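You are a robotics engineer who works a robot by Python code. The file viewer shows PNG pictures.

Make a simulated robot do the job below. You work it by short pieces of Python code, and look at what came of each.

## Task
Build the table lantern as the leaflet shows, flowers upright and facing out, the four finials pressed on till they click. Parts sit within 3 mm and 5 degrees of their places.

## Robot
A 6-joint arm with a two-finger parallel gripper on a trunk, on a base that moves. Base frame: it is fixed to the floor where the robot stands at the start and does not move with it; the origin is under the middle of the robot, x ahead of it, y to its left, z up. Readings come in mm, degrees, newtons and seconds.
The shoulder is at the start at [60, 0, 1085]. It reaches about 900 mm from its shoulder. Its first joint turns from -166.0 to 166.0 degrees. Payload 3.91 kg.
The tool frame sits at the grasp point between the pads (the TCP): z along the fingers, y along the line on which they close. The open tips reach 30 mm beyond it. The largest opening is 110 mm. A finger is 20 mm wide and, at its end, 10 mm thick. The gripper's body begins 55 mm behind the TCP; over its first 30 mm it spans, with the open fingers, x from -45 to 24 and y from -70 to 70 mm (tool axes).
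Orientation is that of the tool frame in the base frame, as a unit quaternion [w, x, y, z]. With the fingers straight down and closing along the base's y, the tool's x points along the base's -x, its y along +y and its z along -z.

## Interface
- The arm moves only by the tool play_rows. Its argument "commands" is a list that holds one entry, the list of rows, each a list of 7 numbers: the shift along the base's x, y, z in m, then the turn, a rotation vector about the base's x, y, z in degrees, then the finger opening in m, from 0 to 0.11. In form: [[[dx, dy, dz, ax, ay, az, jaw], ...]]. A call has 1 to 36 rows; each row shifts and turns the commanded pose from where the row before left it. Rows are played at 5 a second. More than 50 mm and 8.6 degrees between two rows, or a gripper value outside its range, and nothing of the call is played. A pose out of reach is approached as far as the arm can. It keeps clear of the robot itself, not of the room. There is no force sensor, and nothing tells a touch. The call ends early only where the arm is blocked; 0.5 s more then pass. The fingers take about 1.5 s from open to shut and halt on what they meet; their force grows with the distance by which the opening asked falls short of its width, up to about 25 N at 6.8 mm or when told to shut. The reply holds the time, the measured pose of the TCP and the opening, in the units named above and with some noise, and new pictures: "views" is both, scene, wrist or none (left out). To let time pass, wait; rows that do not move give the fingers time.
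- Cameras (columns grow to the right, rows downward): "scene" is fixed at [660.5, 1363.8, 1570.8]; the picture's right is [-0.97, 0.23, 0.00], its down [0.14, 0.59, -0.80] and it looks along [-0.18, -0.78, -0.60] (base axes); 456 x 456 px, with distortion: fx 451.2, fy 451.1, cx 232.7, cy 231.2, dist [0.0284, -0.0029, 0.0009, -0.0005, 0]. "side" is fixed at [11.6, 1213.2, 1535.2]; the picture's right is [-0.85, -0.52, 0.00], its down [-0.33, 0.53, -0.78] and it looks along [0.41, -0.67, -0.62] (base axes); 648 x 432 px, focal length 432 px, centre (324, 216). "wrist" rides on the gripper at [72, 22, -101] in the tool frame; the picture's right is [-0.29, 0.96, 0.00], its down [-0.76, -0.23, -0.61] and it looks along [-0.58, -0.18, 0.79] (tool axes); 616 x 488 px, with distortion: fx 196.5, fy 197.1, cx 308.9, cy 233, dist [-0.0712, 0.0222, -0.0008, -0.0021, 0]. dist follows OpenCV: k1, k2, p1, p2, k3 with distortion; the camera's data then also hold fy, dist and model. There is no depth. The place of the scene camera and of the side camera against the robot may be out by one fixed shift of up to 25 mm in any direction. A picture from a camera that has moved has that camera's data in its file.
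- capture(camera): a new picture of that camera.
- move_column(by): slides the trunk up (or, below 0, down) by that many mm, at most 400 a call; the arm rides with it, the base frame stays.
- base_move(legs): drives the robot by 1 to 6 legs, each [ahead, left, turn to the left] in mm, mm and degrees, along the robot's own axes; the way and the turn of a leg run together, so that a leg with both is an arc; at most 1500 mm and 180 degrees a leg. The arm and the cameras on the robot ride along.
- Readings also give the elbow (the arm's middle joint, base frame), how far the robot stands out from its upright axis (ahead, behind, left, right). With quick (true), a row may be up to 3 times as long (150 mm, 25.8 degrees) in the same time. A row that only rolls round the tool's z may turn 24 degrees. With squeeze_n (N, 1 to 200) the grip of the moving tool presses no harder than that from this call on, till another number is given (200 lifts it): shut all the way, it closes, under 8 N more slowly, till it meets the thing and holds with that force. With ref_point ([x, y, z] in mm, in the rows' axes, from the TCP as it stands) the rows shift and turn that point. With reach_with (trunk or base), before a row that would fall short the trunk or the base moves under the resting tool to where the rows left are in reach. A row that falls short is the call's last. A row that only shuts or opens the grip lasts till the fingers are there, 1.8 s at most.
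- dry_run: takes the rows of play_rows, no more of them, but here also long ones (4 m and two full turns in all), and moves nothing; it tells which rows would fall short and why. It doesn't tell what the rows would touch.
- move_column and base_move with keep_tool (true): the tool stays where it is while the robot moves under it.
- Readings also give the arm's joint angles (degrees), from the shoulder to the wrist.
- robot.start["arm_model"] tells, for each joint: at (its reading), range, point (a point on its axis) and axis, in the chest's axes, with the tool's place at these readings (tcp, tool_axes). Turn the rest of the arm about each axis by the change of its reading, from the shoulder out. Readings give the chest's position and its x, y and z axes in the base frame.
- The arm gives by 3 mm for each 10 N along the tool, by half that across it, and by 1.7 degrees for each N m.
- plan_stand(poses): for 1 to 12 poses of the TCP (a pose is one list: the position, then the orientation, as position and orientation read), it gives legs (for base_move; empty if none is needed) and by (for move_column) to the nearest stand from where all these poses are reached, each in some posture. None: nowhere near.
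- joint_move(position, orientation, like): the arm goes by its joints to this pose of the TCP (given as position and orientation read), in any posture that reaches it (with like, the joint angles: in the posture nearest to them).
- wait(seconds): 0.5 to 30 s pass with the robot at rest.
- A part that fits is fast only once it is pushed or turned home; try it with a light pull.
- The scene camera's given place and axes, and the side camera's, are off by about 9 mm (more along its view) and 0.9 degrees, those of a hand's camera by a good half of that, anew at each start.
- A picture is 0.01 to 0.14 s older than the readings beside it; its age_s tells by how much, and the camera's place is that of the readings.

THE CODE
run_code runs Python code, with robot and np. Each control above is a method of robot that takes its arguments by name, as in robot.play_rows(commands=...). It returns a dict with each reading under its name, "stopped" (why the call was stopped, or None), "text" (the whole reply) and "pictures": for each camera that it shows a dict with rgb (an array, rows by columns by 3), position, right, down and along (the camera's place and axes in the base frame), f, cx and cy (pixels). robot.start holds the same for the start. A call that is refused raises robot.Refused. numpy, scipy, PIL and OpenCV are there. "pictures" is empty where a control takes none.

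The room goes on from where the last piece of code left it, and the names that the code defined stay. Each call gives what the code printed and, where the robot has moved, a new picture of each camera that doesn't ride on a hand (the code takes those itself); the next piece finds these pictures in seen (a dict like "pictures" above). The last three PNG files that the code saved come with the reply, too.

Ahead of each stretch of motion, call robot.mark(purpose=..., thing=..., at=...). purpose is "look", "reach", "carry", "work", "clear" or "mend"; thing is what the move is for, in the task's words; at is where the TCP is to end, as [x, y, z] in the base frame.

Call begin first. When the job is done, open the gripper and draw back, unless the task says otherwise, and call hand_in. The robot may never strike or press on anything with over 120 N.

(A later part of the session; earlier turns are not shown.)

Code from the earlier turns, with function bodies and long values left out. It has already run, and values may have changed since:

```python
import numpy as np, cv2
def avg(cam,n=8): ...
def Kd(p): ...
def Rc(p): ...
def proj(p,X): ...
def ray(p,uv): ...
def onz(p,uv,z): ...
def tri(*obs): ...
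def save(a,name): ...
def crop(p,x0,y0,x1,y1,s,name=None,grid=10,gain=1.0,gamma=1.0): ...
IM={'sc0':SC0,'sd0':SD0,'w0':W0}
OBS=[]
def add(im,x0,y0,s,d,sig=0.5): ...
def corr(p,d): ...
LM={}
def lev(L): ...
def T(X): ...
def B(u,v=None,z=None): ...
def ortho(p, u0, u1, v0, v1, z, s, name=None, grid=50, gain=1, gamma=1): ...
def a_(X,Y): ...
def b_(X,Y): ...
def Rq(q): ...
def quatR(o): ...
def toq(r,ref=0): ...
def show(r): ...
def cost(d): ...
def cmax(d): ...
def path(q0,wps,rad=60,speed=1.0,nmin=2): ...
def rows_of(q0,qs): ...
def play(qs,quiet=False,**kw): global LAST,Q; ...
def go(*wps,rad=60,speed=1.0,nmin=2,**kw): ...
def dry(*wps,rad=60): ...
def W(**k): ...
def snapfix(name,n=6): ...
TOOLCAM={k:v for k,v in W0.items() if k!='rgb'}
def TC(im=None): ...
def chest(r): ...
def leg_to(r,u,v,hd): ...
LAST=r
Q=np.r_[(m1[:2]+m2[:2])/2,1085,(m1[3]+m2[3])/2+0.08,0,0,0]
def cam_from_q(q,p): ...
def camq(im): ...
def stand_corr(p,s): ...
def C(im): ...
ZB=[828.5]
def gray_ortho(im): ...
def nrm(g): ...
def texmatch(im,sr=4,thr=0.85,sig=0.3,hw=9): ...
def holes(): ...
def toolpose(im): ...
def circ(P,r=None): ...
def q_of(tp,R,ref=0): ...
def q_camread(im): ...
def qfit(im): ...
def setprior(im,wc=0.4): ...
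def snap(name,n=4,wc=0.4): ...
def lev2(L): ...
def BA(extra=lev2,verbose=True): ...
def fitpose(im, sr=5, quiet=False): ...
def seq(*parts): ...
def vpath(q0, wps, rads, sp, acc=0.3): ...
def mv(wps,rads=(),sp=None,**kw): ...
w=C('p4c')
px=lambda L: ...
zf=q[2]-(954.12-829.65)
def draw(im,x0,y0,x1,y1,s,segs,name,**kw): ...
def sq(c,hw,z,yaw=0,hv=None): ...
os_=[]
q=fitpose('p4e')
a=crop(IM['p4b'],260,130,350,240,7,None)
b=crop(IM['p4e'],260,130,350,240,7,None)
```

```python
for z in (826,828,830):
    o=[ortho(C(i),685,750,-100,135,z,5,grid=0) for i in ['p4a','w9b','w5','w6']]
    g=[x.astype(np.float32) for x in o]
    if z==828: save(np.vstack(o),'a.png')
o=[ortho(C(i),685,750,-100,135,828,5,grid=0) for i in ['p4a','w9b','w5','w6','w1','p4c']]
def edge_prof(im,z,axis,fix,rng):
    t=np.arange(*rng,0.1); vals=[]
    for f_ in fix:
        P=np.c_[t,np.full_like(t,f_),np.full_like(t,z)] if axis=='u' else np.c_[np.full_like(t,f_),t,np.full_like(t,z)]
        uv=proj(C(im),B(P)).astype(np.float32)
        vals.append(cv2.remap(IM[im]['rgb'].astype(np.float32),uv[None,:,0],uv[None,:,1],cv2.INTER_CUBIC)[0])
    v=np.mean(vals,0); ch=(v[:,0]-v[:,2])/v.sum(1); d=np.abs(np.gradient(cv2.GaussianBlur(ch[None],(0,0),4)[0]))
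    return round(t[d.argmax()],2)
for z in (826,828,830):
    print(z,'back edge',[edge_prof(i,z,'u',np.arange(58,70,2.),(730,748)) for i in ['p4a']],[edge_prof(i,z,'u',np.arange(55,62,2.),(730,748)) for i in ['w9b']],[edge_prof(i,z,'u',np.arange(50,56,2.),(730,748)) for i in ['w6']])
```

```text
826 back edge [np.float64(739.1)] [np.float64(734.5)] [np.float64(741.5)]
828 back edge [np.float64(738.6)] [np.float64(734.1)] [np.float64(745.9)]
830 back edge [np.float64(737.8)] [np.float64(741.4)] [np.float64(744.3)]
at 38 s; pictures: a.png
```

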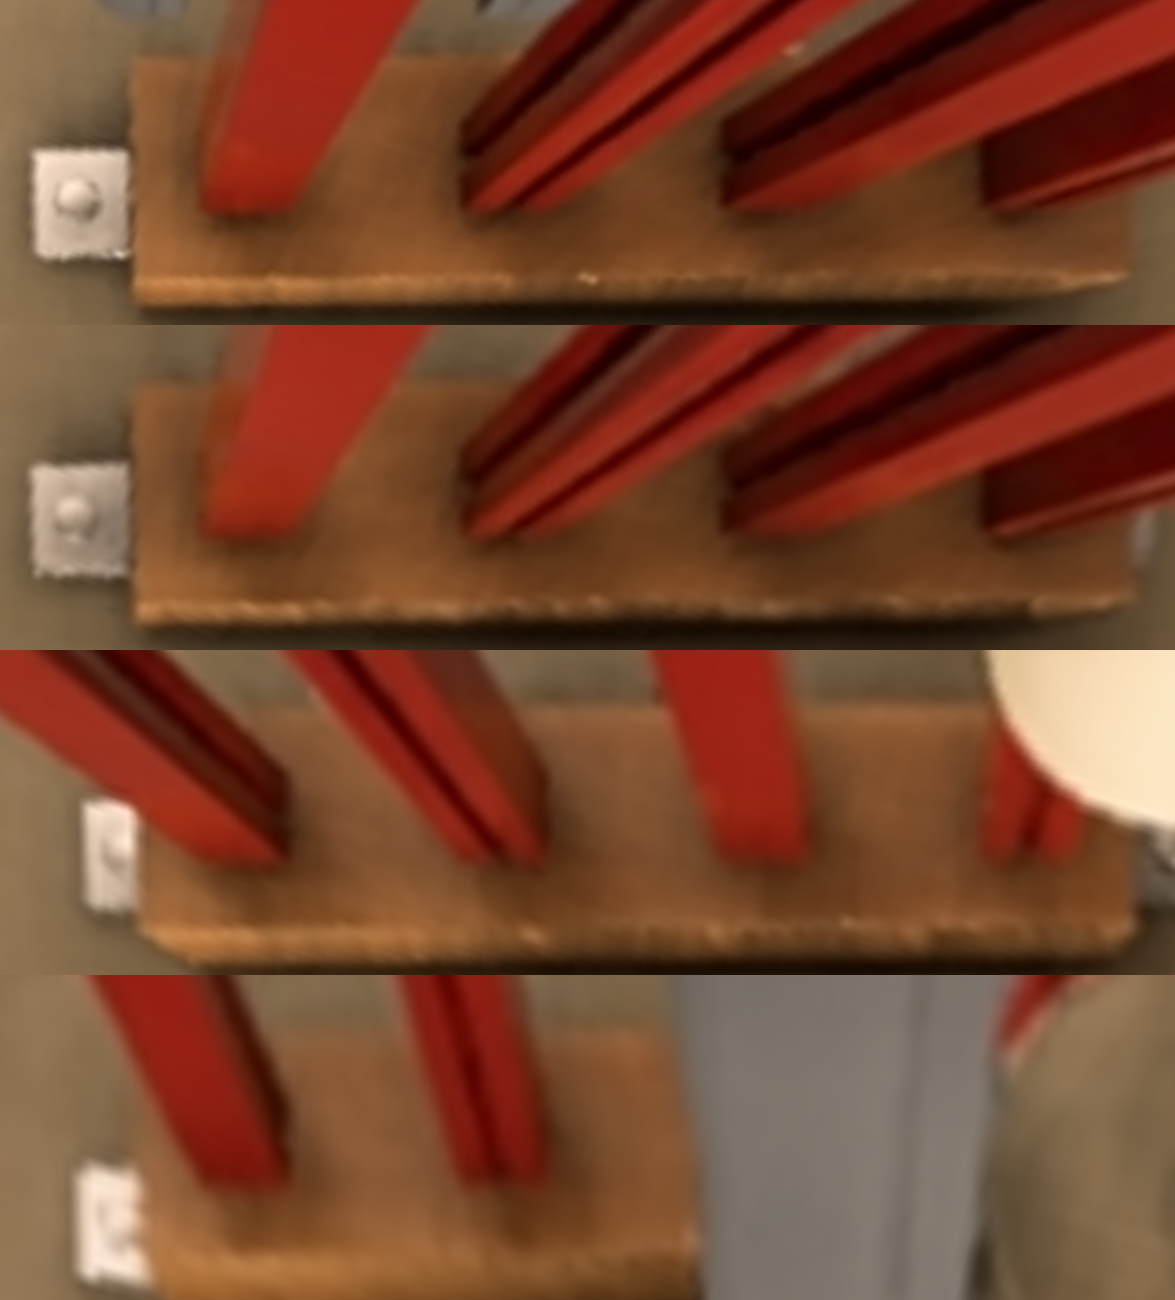

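```python
def release(jaw,thing,ztop):
    robot.mark(purpose='clear',thing=thing,at=B(Q[0],Q[1],ztop).tolist()); play([W(jaw=jaw)],quiet=True)
def grab_post(n,thing,via=None):
    p=T(LM[f't{n}']); tgt=[p[0]+0.1,p[1]-0.2,956,0.3,0,0,32]
    robot.mark(purpose='reach',thing=thing,at=B(tgt[:3]).tolist())
    mv([W(z=1050),[tgt[0],tgt[1],1050,0.3,0,0,32],tgt],[(22,40),(40,22)],[0.6,1,0.45])
    snap(f'p{n}a'); q=fitpose(f'p{n}a'); crop(IM[f'p{n}a'],220,110,380,270,7,'w.png'); return q
release(32,'front left post',1030)
q=grab_post(2,'post for the front right corner')
```

```text
n 16 cmd [717.  -17.6 956.    0.3   0.    0.   32. ] err [-0.68 -0.68 -2.2  -0.01  0.13 -0.1 ] gap 32.5 J [38.7, 60.5, 0.0, 58.7, -0.1, 60.8, -39.3] trunk 5.0 stop None
p2a n 32 rms 0.046 fit [716.1  -18.37 954.89   0.29   0.05  -0.04] -cmd [-0.85 -0.74 -1.11 -0.01  0.05 -0.04]
at 43 s; pictures: scene, side, w.png
```

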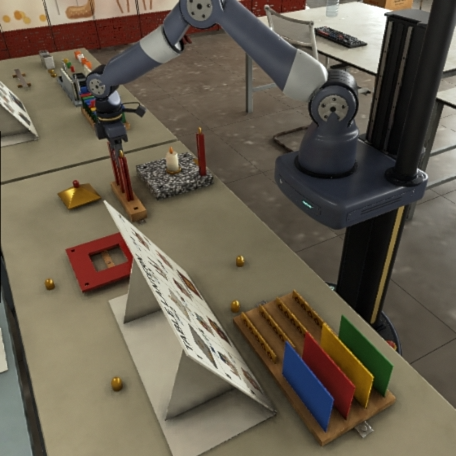

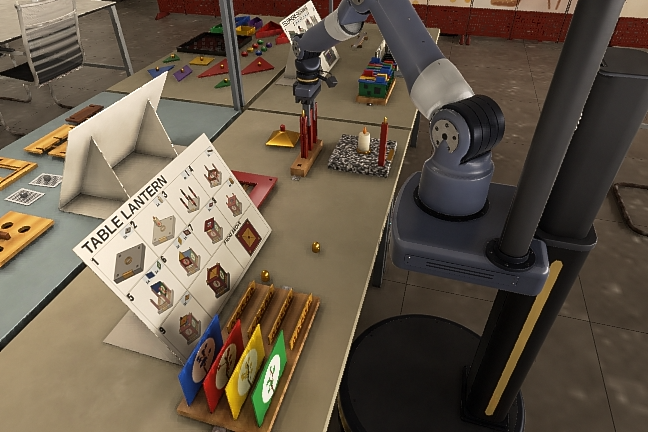

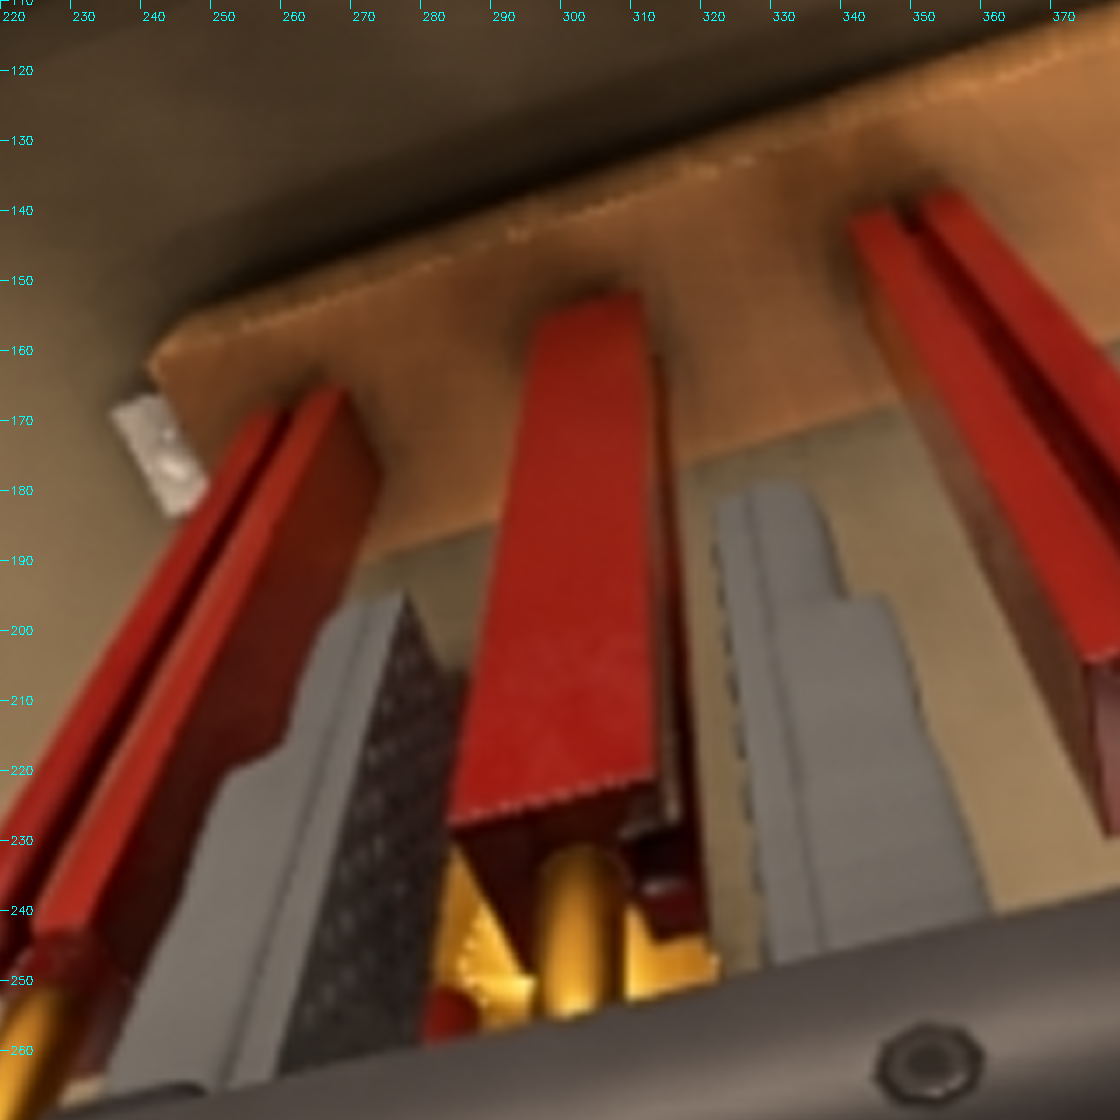

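```python
HOLE={k:holes()[i]+d for i,(k,d) in enumerate([('FL',[0.2,0.25,0]),('FR',[0.2,0.2,0]),('BL',[0,0,0]),('BR',[0,0,0])])}
def carry_post(n,k,thing,via):
    play([W(jaw=0)],squeeze_n=25,quiet=True); print('gap',LAST['finger_gap'])
    snap(f'p{n}b',wc=0); qb=fitpose(f'p{n}b'); h=HOLE[k]
    robot.mark(purpose='carry',thing=thing,at=B(h[0],h[1],956).tolist())
    e=[h[0]-0.6,h[1]+0.5]
    wps=[W(z=1010)]+[[*v,1010,0.5,0,0,0] for v in via]+[[*e,1010,0.5,0,0,0],[*e,988,0.5,0,0,0]]
    mv(wps,[(20,30)]+[50]*len(via)+[(30,15)],[0.3]+[0.9]*(len(via)+1)+[0.25])
    snap(f'p{n}c'); q=fitpose(f'p{n}c'); return qb,q
def post_view(n,qb,q,k):
    zf=q[2]-(qb[2]-827.7); c=HOLE[k]
    draw(f'p{n}c',270,135,340,235,12,[sq(c,9,zf,0.35),(sq(c,5.8,ZB[0],0.35),(0,255,255)),(sq(c,9,zf+140,0.35),(255,255,0))],'w.png'); return zf
qb,q=carry_post(2,'FR','post for the front right corner',[(610,-108)])
zf=post_view(2,qb,q,'FR'); print(zf,HOLE['FR'])
```

```text
gap 17.7
p2b n 32 rms 0.051 fit [715.56 -18.09 955.11   0.29   0.1   -0.04] -cmd [-1.39 -0.47 -0.89 -0.01  0.1  -0.04]
n 14 cmd [ 473.  -123.5  988.     0.5    0.     0.     0. ] err [-1.14 -2.9  -3.6  -0.21  0.13 -0.1 ] gap 17.7 J [65.9, 49.4, 0.0, 74.9, -0.1, 55.6, -66.5] trunk 5.0 stop None
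p2c n 58 rms 0.056 fit [ 472.19 -125.65  985.5     0.31    0.08   -0.03] -cmd [-0.8  -2.12 -2.5  -0.19  0.08 -0.03]
858.0866900931674 [ 473.6  -124.03  829.65]
at 47 s; pictures: scene, side, w.png
```

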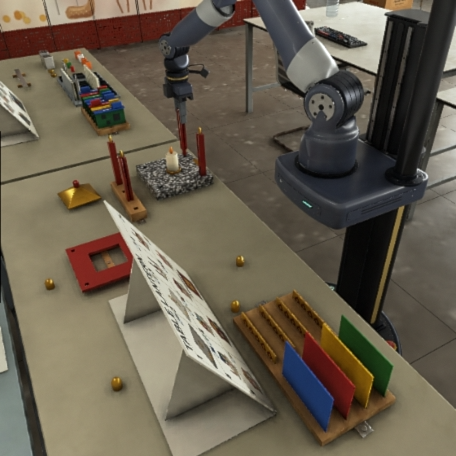

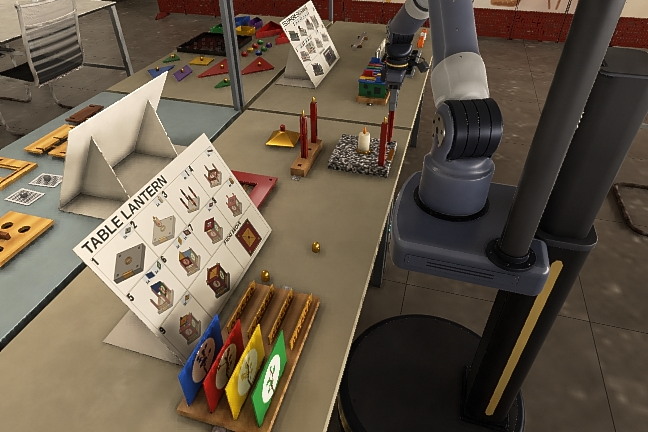

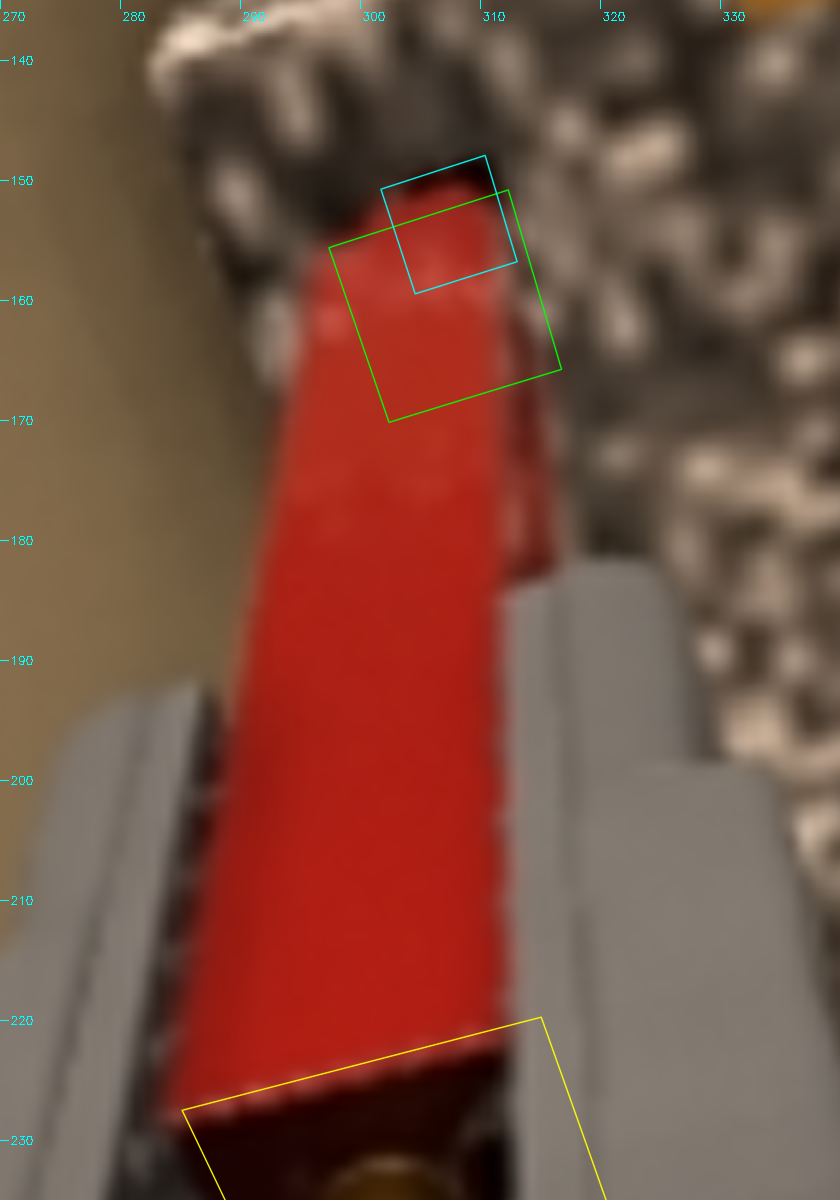

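```python
def foot(n,zf,L,k):
    P=T(onz(C(f'p{n}c'),[(270+x/12,135+y/12) for x,y in L],zf)); c=P.mean(0)[:2]+[9,0]; print(P,'centre',c,'corr',HOLE[k][:2]-c); return HOLE[k][:2]-c
def insert_post(n,d,qb):
    mv([W(du=d[0],dv=d[1],dz=-2),W(du=d[0],dv=d[1],z=970)],[1],[0.08,0.15])
    snap(f'p{n}d',wc=0); q=fitpose(f'p{n}d')
    if q[2]-Q[2]>0.8: print('BLOCKED?'); return False
    mv([W(z=qb[2]+2+1.5-2.0)],[],[0.15])
    snap(f'p{n}e',wc=0); q=fitpose(f'p{n}e'); print('seat height over pick',q[2]-qb[2])
    a=crop(IM[f'p{n}c'],260,130,350,240,7,None); b=crop(IM[f'p{n}e'],260,130,350,240,7,None); save(np.hstack([a,b]),'w.png'); return True
d=foot(2,zf,[(309,258),(490,195)],'FR')
insert_post(2,d,qb)
```

```text
[[ 465.06 -135.21  858.09]
 [ 464.54 -116.85  858.09]] centre [ 473.8  -126.03] corr [-0.2  2. ]
n 4 cmd [ 472.8 -121.5  970.     0.5    0.     0.     0. ] err [-1.96 -2.14 -2.5  -0.21  0.03 -0.23] gap 17.7 J [65.9, 50.9, 0.0, 75.9, -0.1, 53.0, -66.6] trunk 5.0 stop None
p2d n 49 rms 0.096 fit [ 472.1  -123.06  967.87    0.33    0.05   -0.28] -cmd [-0.7  -1.53 -2.13 -0.17  0.05 -0.28]
n 3 cmd [ 472.8 -121.5  956.6    0.5    0.     0.     0. ] err [ 0.02 -1.32 -0.41 -0.21  0.06 -0.45] gap 17.7 J [65.7, 51.9, 0.0, 76.2, -0.3, 51.5, -66.2] trunk 5.0 stop None
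p2e n 42 rms 0.066 fit [ 472.63 -122.56  957.22    0.31    0.14   -0.49] -cmd [-0.16 -1.02  0.61 -0.19  0.14 -0.49]
seat height over pick 2.109727952951971
at 49 s; pictures: scene, side, w.png
```

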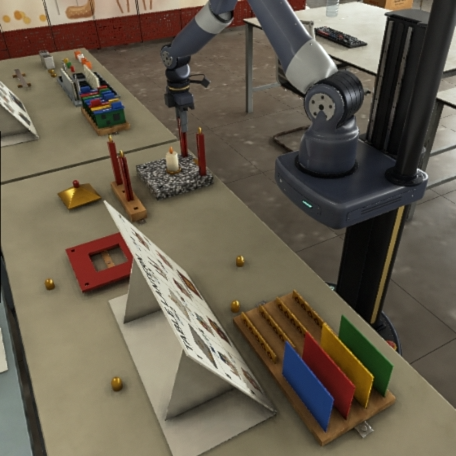

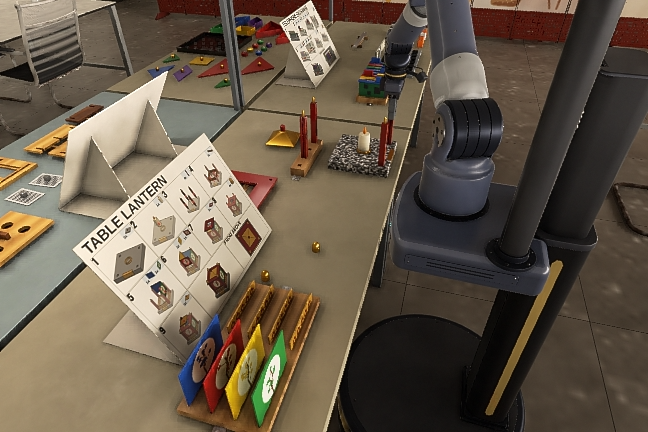

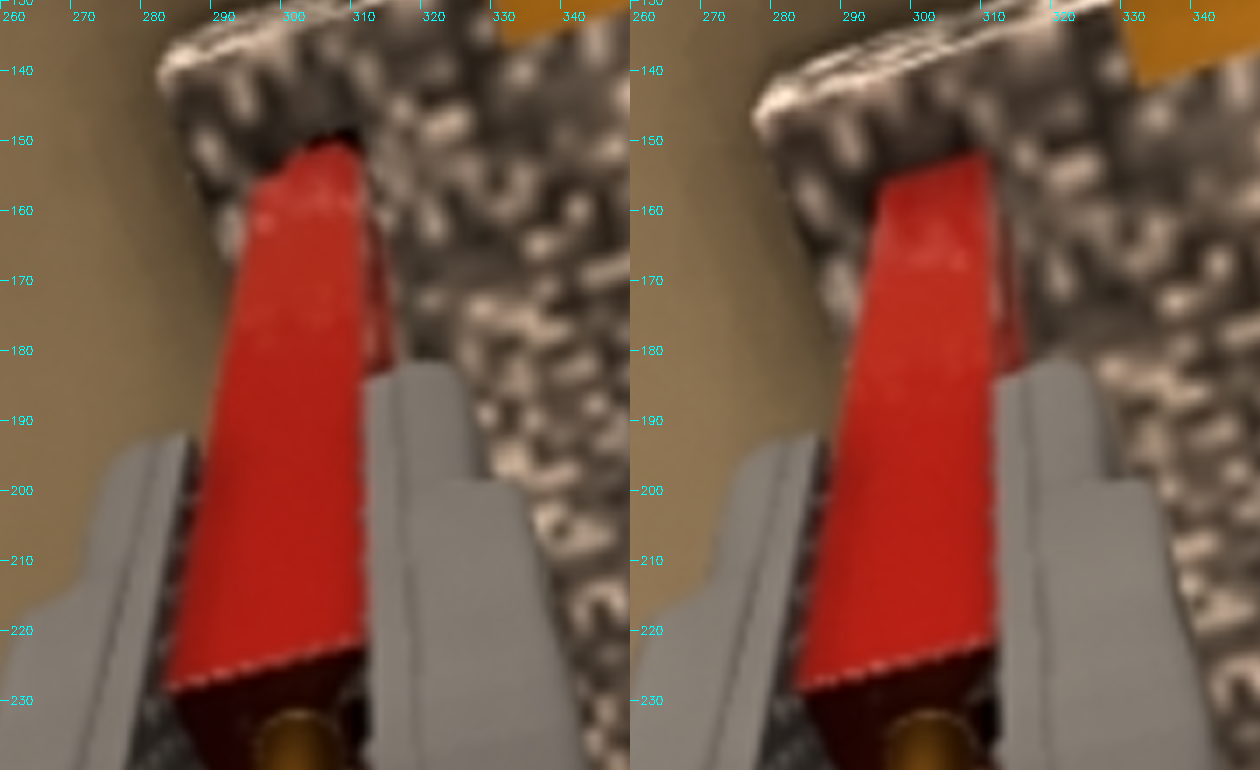

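```python
release(32,'front right post',1030)
q=grab_post(1,'post for the back left corner')
print(T(LM['t1']))
```

```text
n 16 cmd [717.  -69.3 956.    0.3   0.    0.   32. ] err [ 1.36 -2.98 -1.8  -0.01  0.06 -0.45] gap 32.4 J [42.3, 66.0, 0.0, 47.3, -0.4, 66.5, -42.9] trunk 5.0 stop None
p1a n 21 rms 0.109 fit [718.32 -71.61 954.22   0.26   0.07  -0.34] -cmd [ 1.31 -2.3  -1.78 -0.04  0.07 -0.34]
[716.9  -69.11 987.81]
at 54 s; pictures: scene, side, w.png
```

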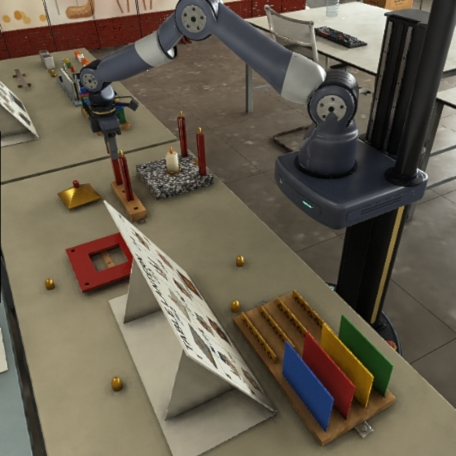

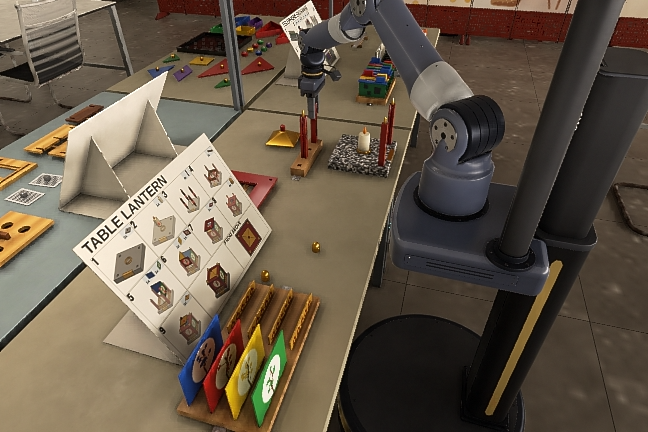

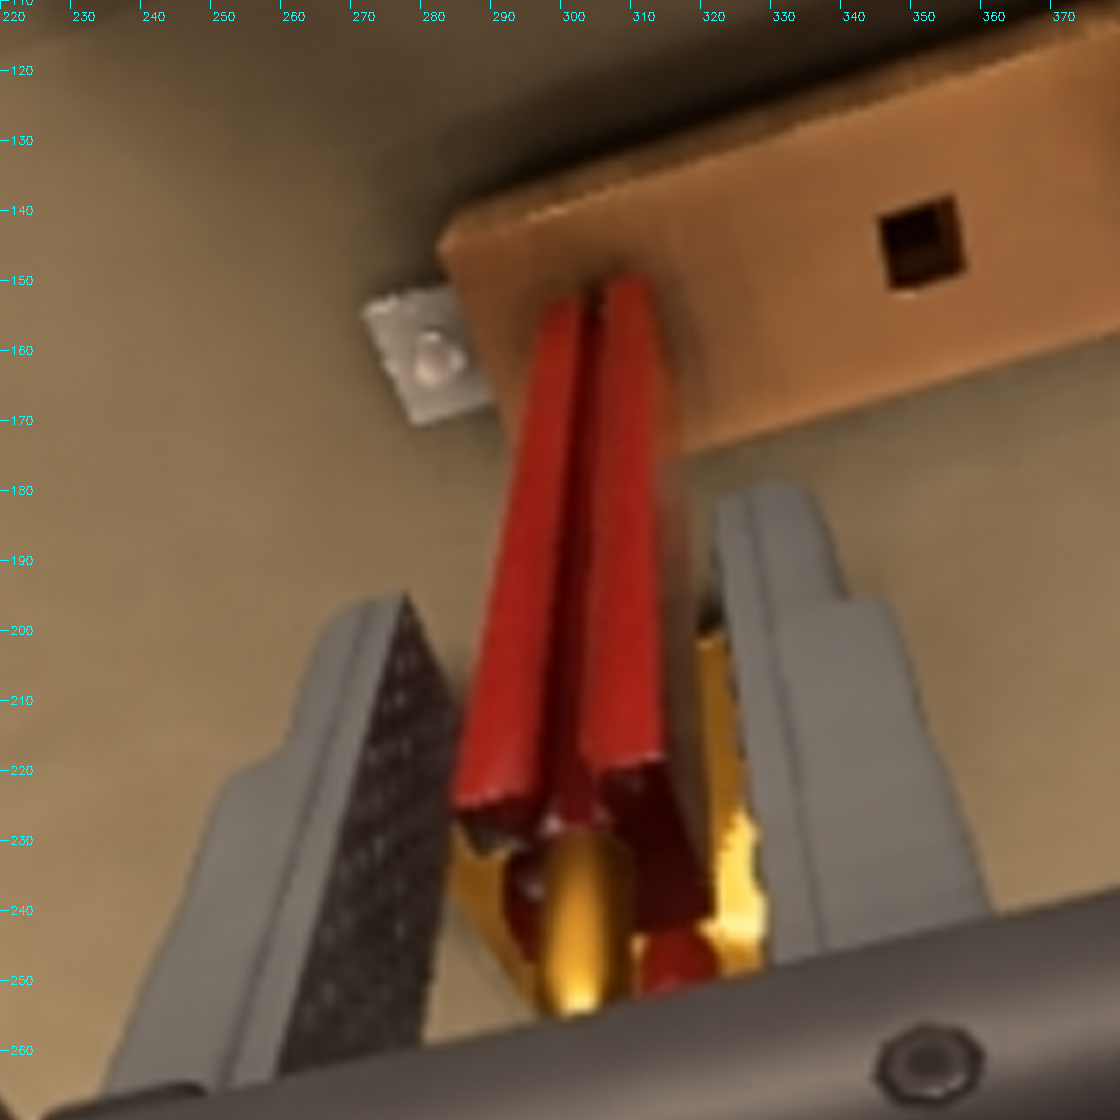

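```python
qb,q=carry_post(1,'BL','post for the back left corner',[])
zf=post_view(1,qb,q,'BL'); print(zf,HOLE['BL'])
```

```text
gap 17.7
p1b n 21 rms 0.08 fit [718.54 -70.77 953.26   0.28   0.29  -0.01] -cmd [ 1.54 -1.46 -2.74 -0.02  0.29 -0.01]
n 10 cmd [612.3  17.1 988.    0.5   0.    0.    0. ] err [-0.18 -0.73 -3.1  -0.21  0.14 -0.21] gap 17.6 J [43.3, 45.1, 0.0, 83.4, -0.2, 51.4, -43.8] trunk 5.0 stop None
p1c n 81 rms 0.11 fit [611.94  16.15 985.41   0.25   0.12  -0.09] -cmd [-0.32 -0.91 -2.59 -0.25  0.12 -0.09]
859.8543885330005 [612.87  16.57 829.65]
at 57 s; pictures: scene, side, w.png
```

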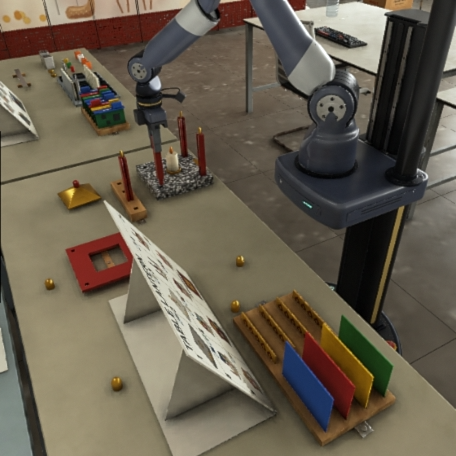

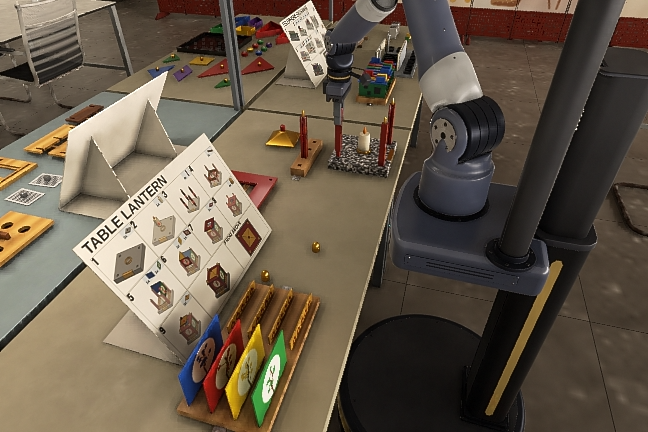

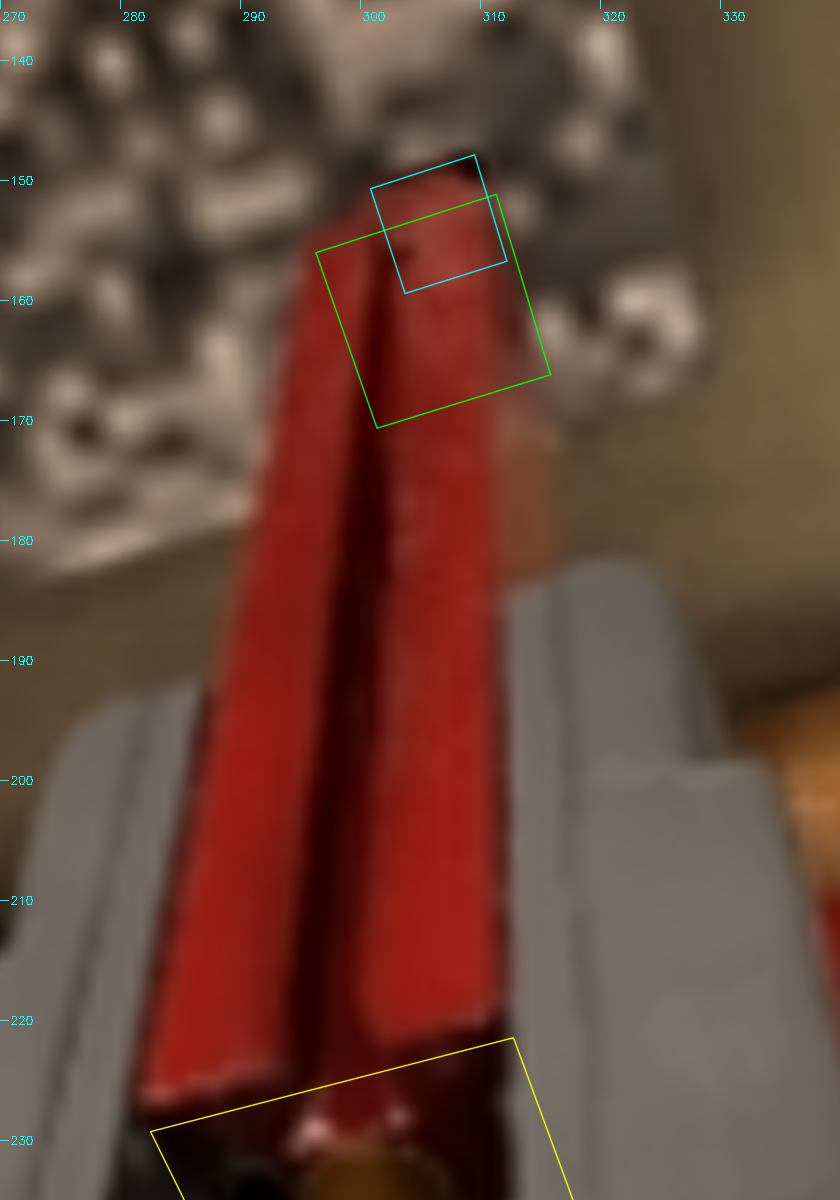

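```python
d=foot(1,zf,[(304,240),(486,178)],'BL')
insert_post(1,d*[0.85,0.7],qb)
```

```text
[[602.52   6.85 859.85]
 [602.16  25.06 859.85]] centre [611.34  15.95] corr [1.53 0.61]
n 4 cmd [613.6  17.5 970.    0.5   0.    0.    0. ] err [-0.15 -1.21 -2.3  -0.21  0.02 -0.11] gap 17.6 J [43.3, 47.0, 0.0, 83.8, -0.1, 49.0, -43.9] trunk 5.0 stop None
p1d n 81 rms 0.124 fit [613.03  16.29 967.98   0.22  -0.    -0.05] -cmd [-0.53 -1.21 -2.02 -0.28 -0.   -0.05]
n 3 cmd [613.6  17.5 954.8   0.5   0.    0.    0. ] err [ 0.59 -1.92  0.54 -0.21  0.13 -0.1 ] gap 17.6 J [43.2, 48.5, 0.0, 83.7, -0.2, 47.7, -43.7] trunk 5.0 stop None
p1e n 79 rms 0.144 fit [613.31  16.37 955.88   0.26   0.08  -0.11] -cmd [-0.26 -1.12  1.12 -0.24  0.08 -0.11]
seat height over pick 2.622448509584842
at 59 s; pictures: scene, side, w.png
```

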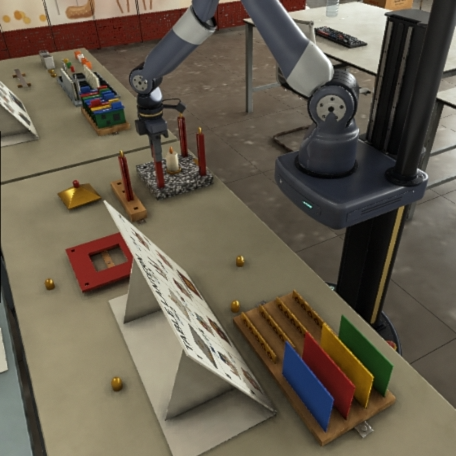

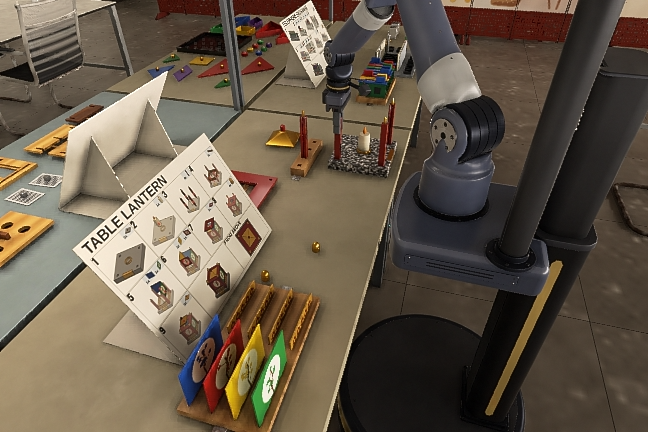

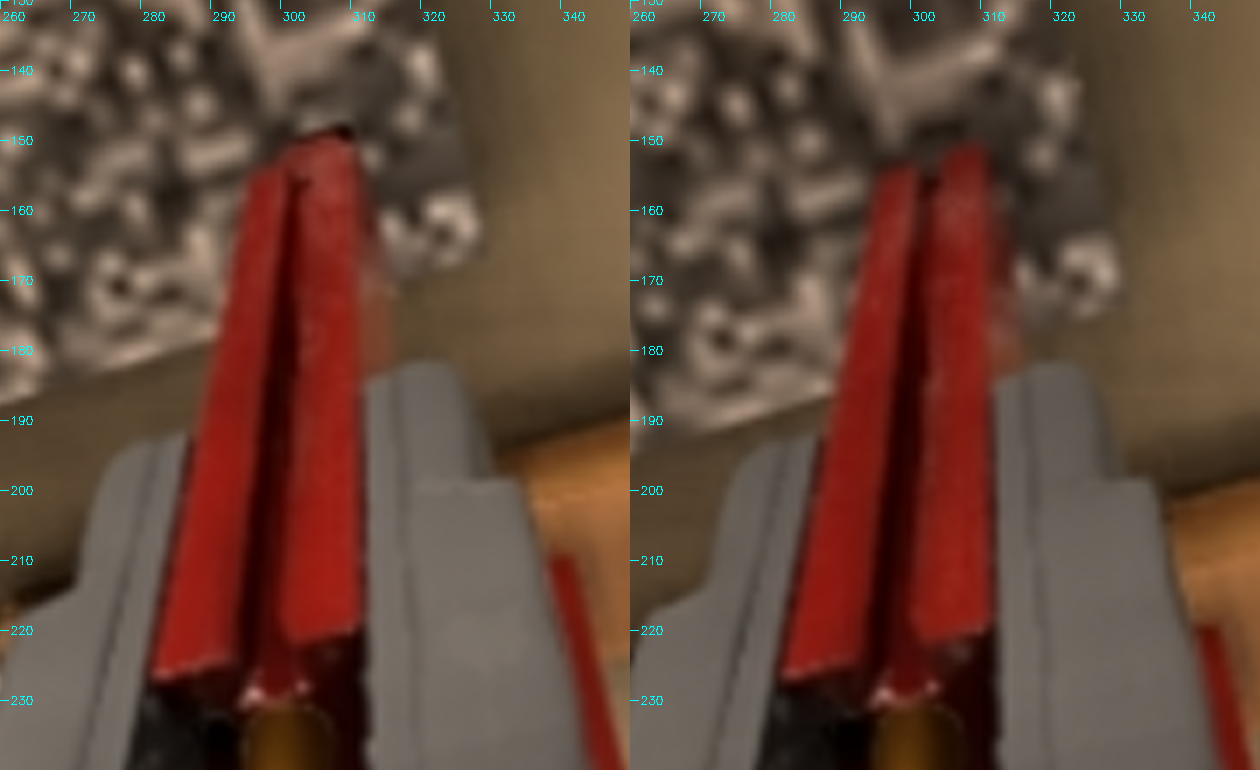

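```python
release(32,'back left post',1030)
LM['t3']=LM['t3']+B(0,0.8,0)
q=grab_post(3,'post for the back right corner')
print(T(LM['t3']))
```

```text
n 12 cmd [716.8  35.7 956.    0.3   0.    0.   32. ] err [-2.27 -1.28 -1.9  -0.01  0.13 -0.1 ] gap 31.8 J [34.5, 56.3, 0.0, 67.6, -0.2, 56.1, -35.0] trunk 5.0 stop None
p3a n 31 rms 0.219 fit [714.74  34.88 954.31   0.24   0.18  -0.07] -cmd [-2.08 -0.83 -1.69 -0.06  0.18 -0.07]
[716.73  35.91 987.59]
at 63 s; pictures: scene, side, w.png
```

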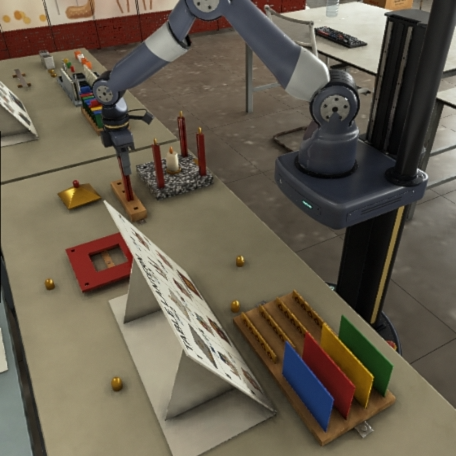

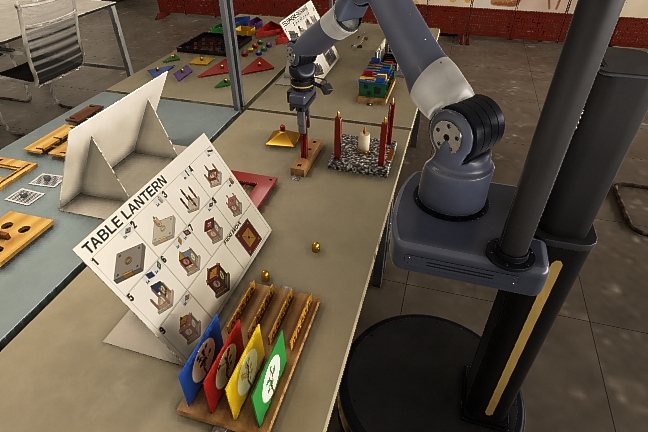

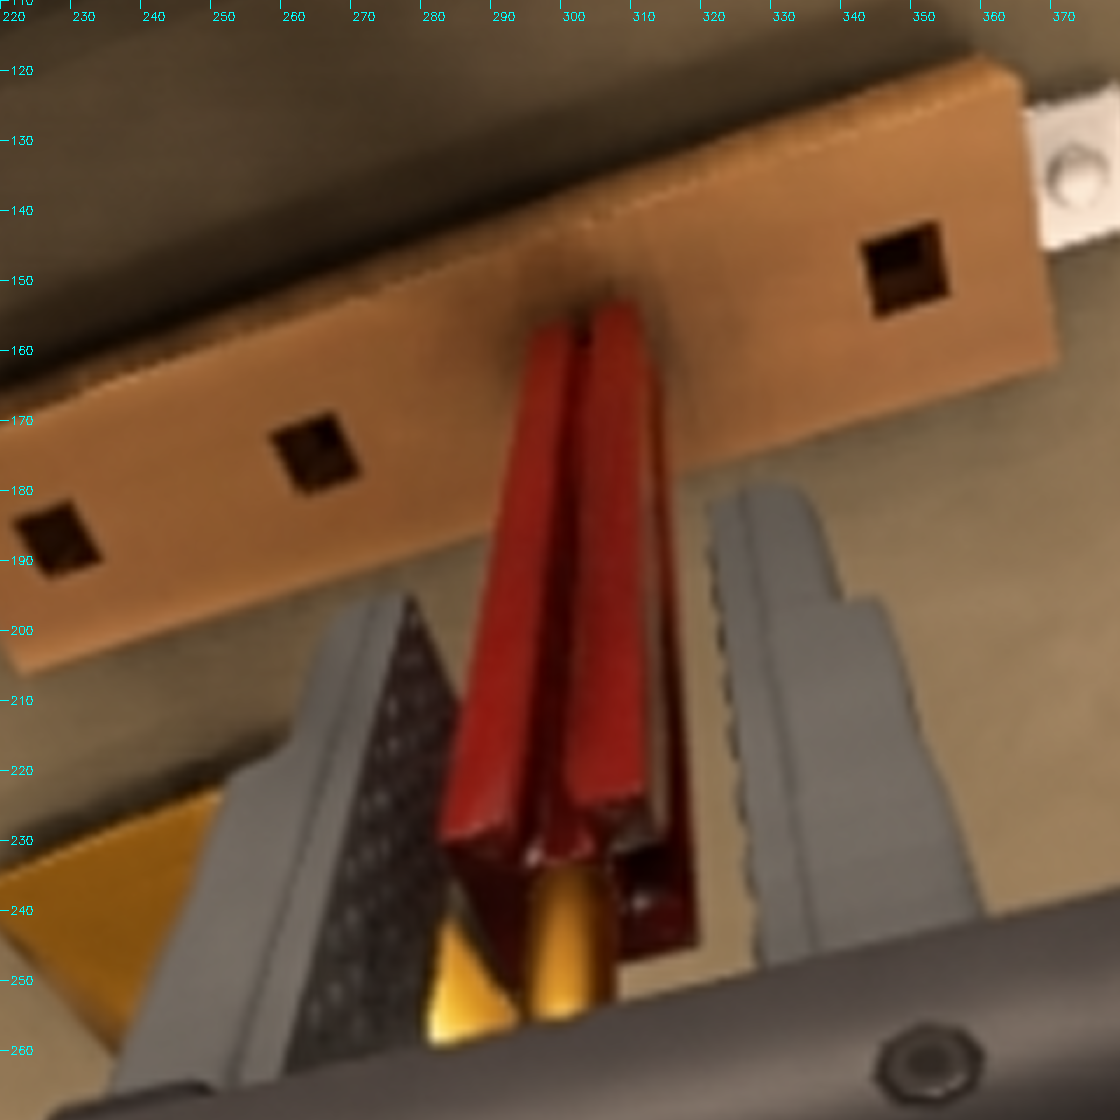

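```python
qb,q=carry_post(3,'BR','post for the back right corner',[])
zf=post_view(3,qb,q,'BR'); print(zf,HOLE['BR'])
```

```text
gap 17.7
p3b n 31 rms 0.203 fit [714.79  35.06 954.15   0.24   0.23  -0.09] -cmd [-2.04 -0.65 -1.85 -0.06  0.23 -0.09]
n 12 cmd [ 612.8 -122.9  988.     0.5    0.     0.     0. ] err [ 0.66 -1.8  -2.9  -0.21  0.24 -0.08] gap 17.6 J [53.1, 58.6, 0.0, 56.5, -0.2, 64.8, -53.7] trunk 5.0 stop None
p3c n 68 rms 0.115 fit [ 613.06 -123.87  984.66    0.25    0.14   -0.04] -cmd [ 0.3  -0.95 -3.34 -0.25  0.14 -0.04]
858.2123564958015 [ 613.37 -123.42  829.65]
at 66 s; pictures: scene, side, w.png
```

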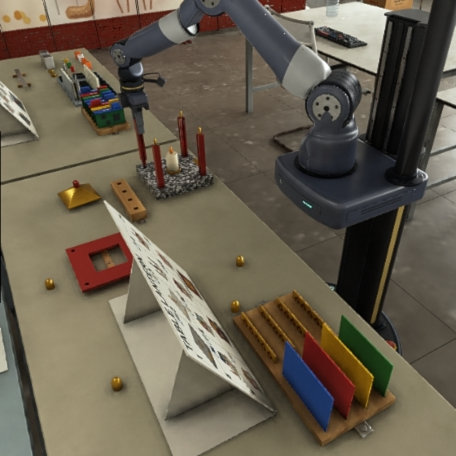

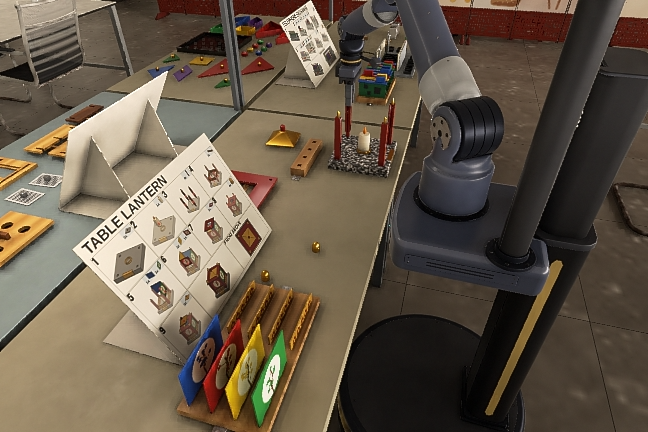

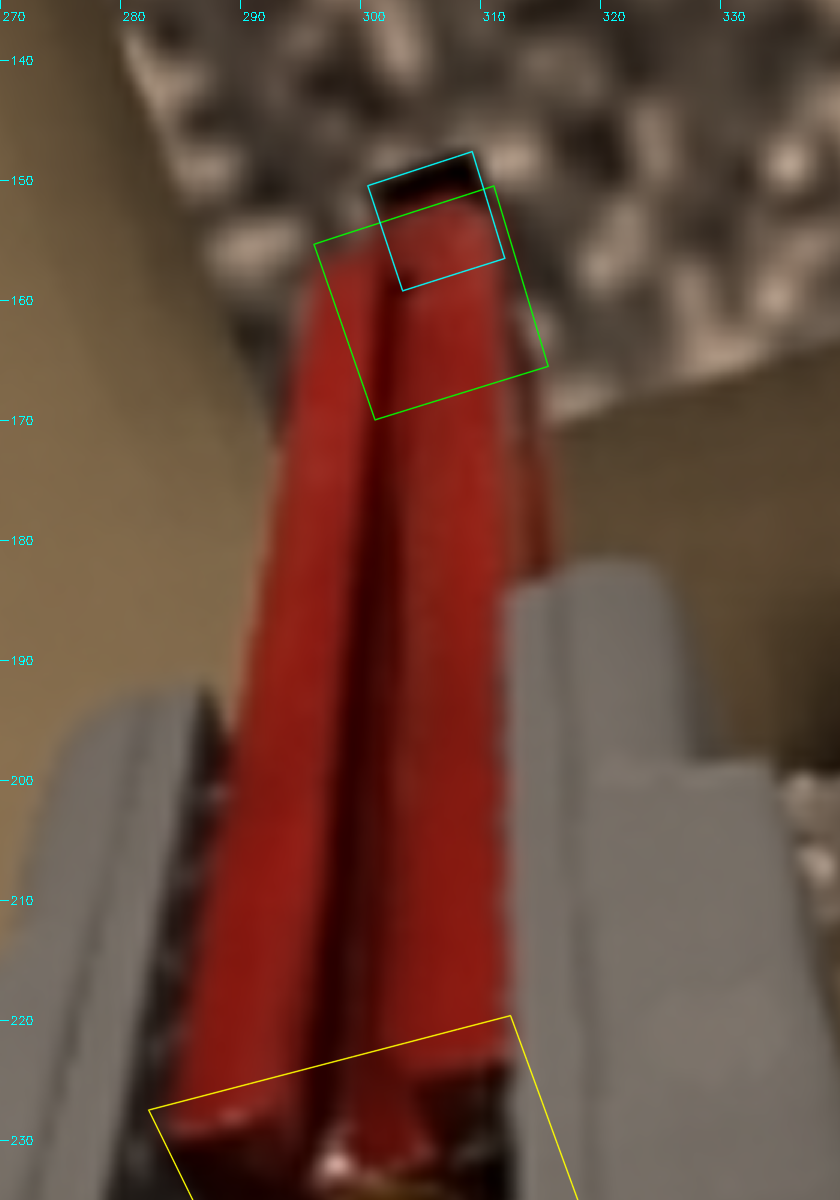

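```python
d=foot(3,zf,[(313,272),(495,212)],'BR')
insert_post(3,d*[0.9,0.7],qb)
```

```text
[[ 606.92 -133.4   858.21]
 [ 606.69 -115.04  858.21]] centre [ 615.81 -124.22] corr [-2.44  0.8 ]
n 4 cmd [ 610.6 -122.4  970.     0.5    0.     0.     0. ] err [-1.54 -0.97 -3.   -0.21  0.03 -0.23] gap 17.6 J [53.3, 59.7, 0.0, 57.7, -0.1, 62.4, -53.9] trunk 5.0 stop None
p3d n 65 rms 0.098 fit [ 610.2  -122.83  967.72    0.25    0.02   -0.14] -cmd [-0.37 -0.47 -2.28 -0.25  0.02 -0.14]
n 3 cmd [ 610.6 -122.4  955.6    0.5    0.     0.     0. ] err [ 0.23 -1.34  0.35 -0.21  0.13 -0.1 ] gap 17.6 J [53.4, 60.9, 0.0, 57.6, -0.1, 61.4, -54.0] trunk 5.0 stop None
p3e n 63 rms 0.11 fit [ 610.21 -122.95  956.3     0.24   -0.     -0.11] -cmd [-0.36 -0.59  0.65 -0.26 -0.   -0.11]
seat height over pick 2.1512502082157425
at 68 s; pictures: scene, side, w.png
```

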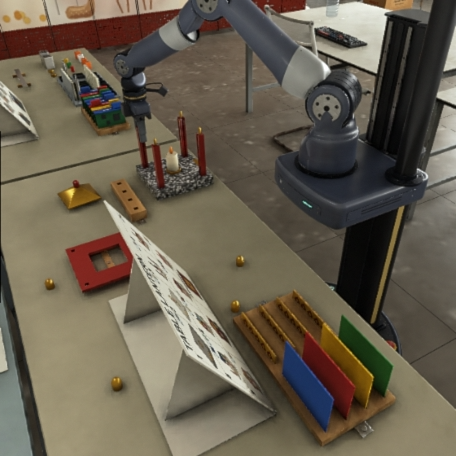

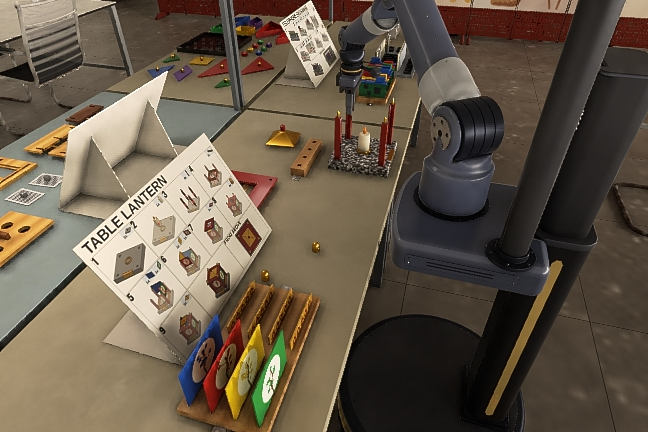

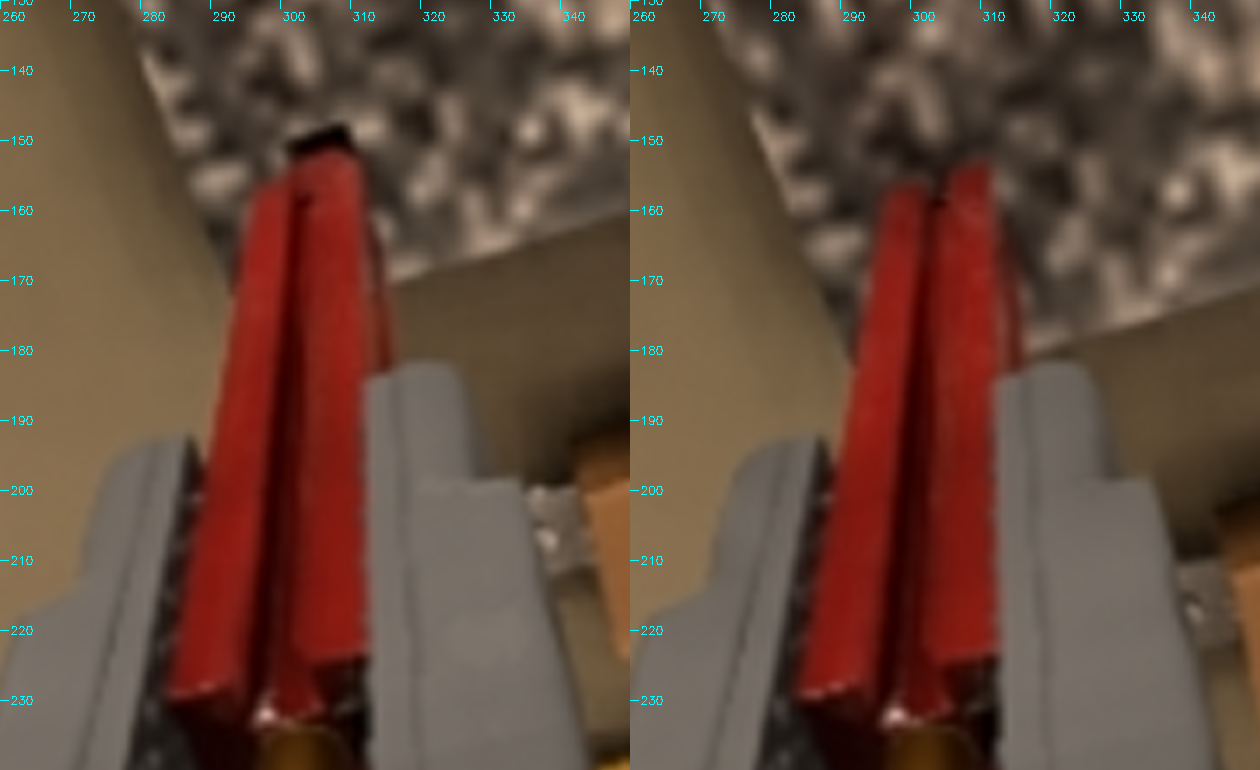

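```python
snapfix('p3',8)
for i in ['p4c','p2c','p1c','p3c','p2a','p3e','p1a']: texmatch(i,sr=3,thr=0.9)
OBS[:]=[o for o in OBS if o[0] not in ['p4b','p4d','p4e','p2b','p2d','p2e','p1b','p1d','p1e','p3a','p3b','p3d']]
BA()
def toolseg(q,S): return [T(B(q[:3])+Rq(q)@np.array(s,float)) for s in S]
def box(x0,x1,y0,y1,z0,z1,M=None,c=None):
    S=[[(x0,y0,z),(x1,y0,z),(x1,y1,z),(x0,y1,z),(x0,y0,z)] for z in (z0,z1)]+[[(x,y,z0),(x,y,z1)] for x in (x0,x1) for y in (y0,y1)]
    if M is not None: S=[[c+np.array(p)@M for p in s] for s in S]
    return S
def handmodel(q):
    S=box(-45,24,-70,70,-55,-85)+box(-13,13,-12,12,-25,0,Rc(TOOLCAM),TOOLCAM['position'])+box(-10,10,-19,19,30,-55)
    return [toolseg(q,s) for s in S]
o=[]
for im,q in [('scp3',np.r_[qfit('p3e'),0]),('sdp3',np.r_[qfit('p3e'),0]),('sc3',np.r_[qfit('w3'),0]),('sc2b',np.r_[qfit('w2b'),0]),('sdp4',np.r_[qfit('p4c'),0]),('sd2b',np.r_[qfit('w2b'),0])]:
    c=proj(C(im),B(q[:3])+Rq(q)@[30,0,-70])[0].round()
    o.append(draw(im,c[0]-40,c[1]-40,c[0]+40,c[1]+40,6,handmodel(q),None,gamma=0.6,grid=0))
save(np.vstack([np.hstack(o[:3]),np.hstack(o[3:])]),'a.png')
```

```text
p4c matches 34 shift [-0.15  0.78] [0.27 0.3 ]
p2c matches 56 shift [-0.26  0.29] [0.34 0.31]
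p1c matches 79 shift [-0.37  0.33] [0.34 0.35]
p3c matches 66 shift [-0.46  0.38] [0.29 0.4 ]
p2a matches 32 shift [-0.72  0.17] [0.09 0.22]
p3e matches 61 shift [-0.48  0.37] [0.28 0.41]
p1a matches 21 shift [-0.74  0.14] [0.11 0.13]
wrist [ 5.38  4.42 -0.44 -0.41 -0.5   0.39] +- [0.3  0.58 1.39 0.06 0.07 0.07] fing [-0.36  1.11  0.38] zb 829.91 SO {0: array([1.17, 0.41, 0.4 , 0.04]), 1: array([-0.78,  0.28,  0.32, -0.  ]), 2: array([0., 0., 0., 0.])}
  p1d [-0.69  0.11 -0.96  0.04  0.01  0.07]
  p1e [ 0.26  0.07 -0.63  0.    0.04  0.04]
  p3a [-0.43 -0.62  0.14  0.09 -0.04 -0.  ]
  p3b [ 0.1   0.4   0.16  0.01 -0.   -0.01]
  p3c [-0.09 -0.66  0.59  0.02 -0.06  0.05]
  p3d [-0.44  0.82 -0.79  0.01  0.07  0.  ]
  p3e [ 0.23  0.06 -0.34 -0.    0.05 -0.06]
rms 0.117 tx 0.05 [('sc0', 'hFR', array([-1. ,  1.2])), ('sc0', 'iBL', array([-1.1,  0. ])), ('w5', 'rkFR', array([0.1, 1.2]))]
at 68 s; pictures: a.png
```

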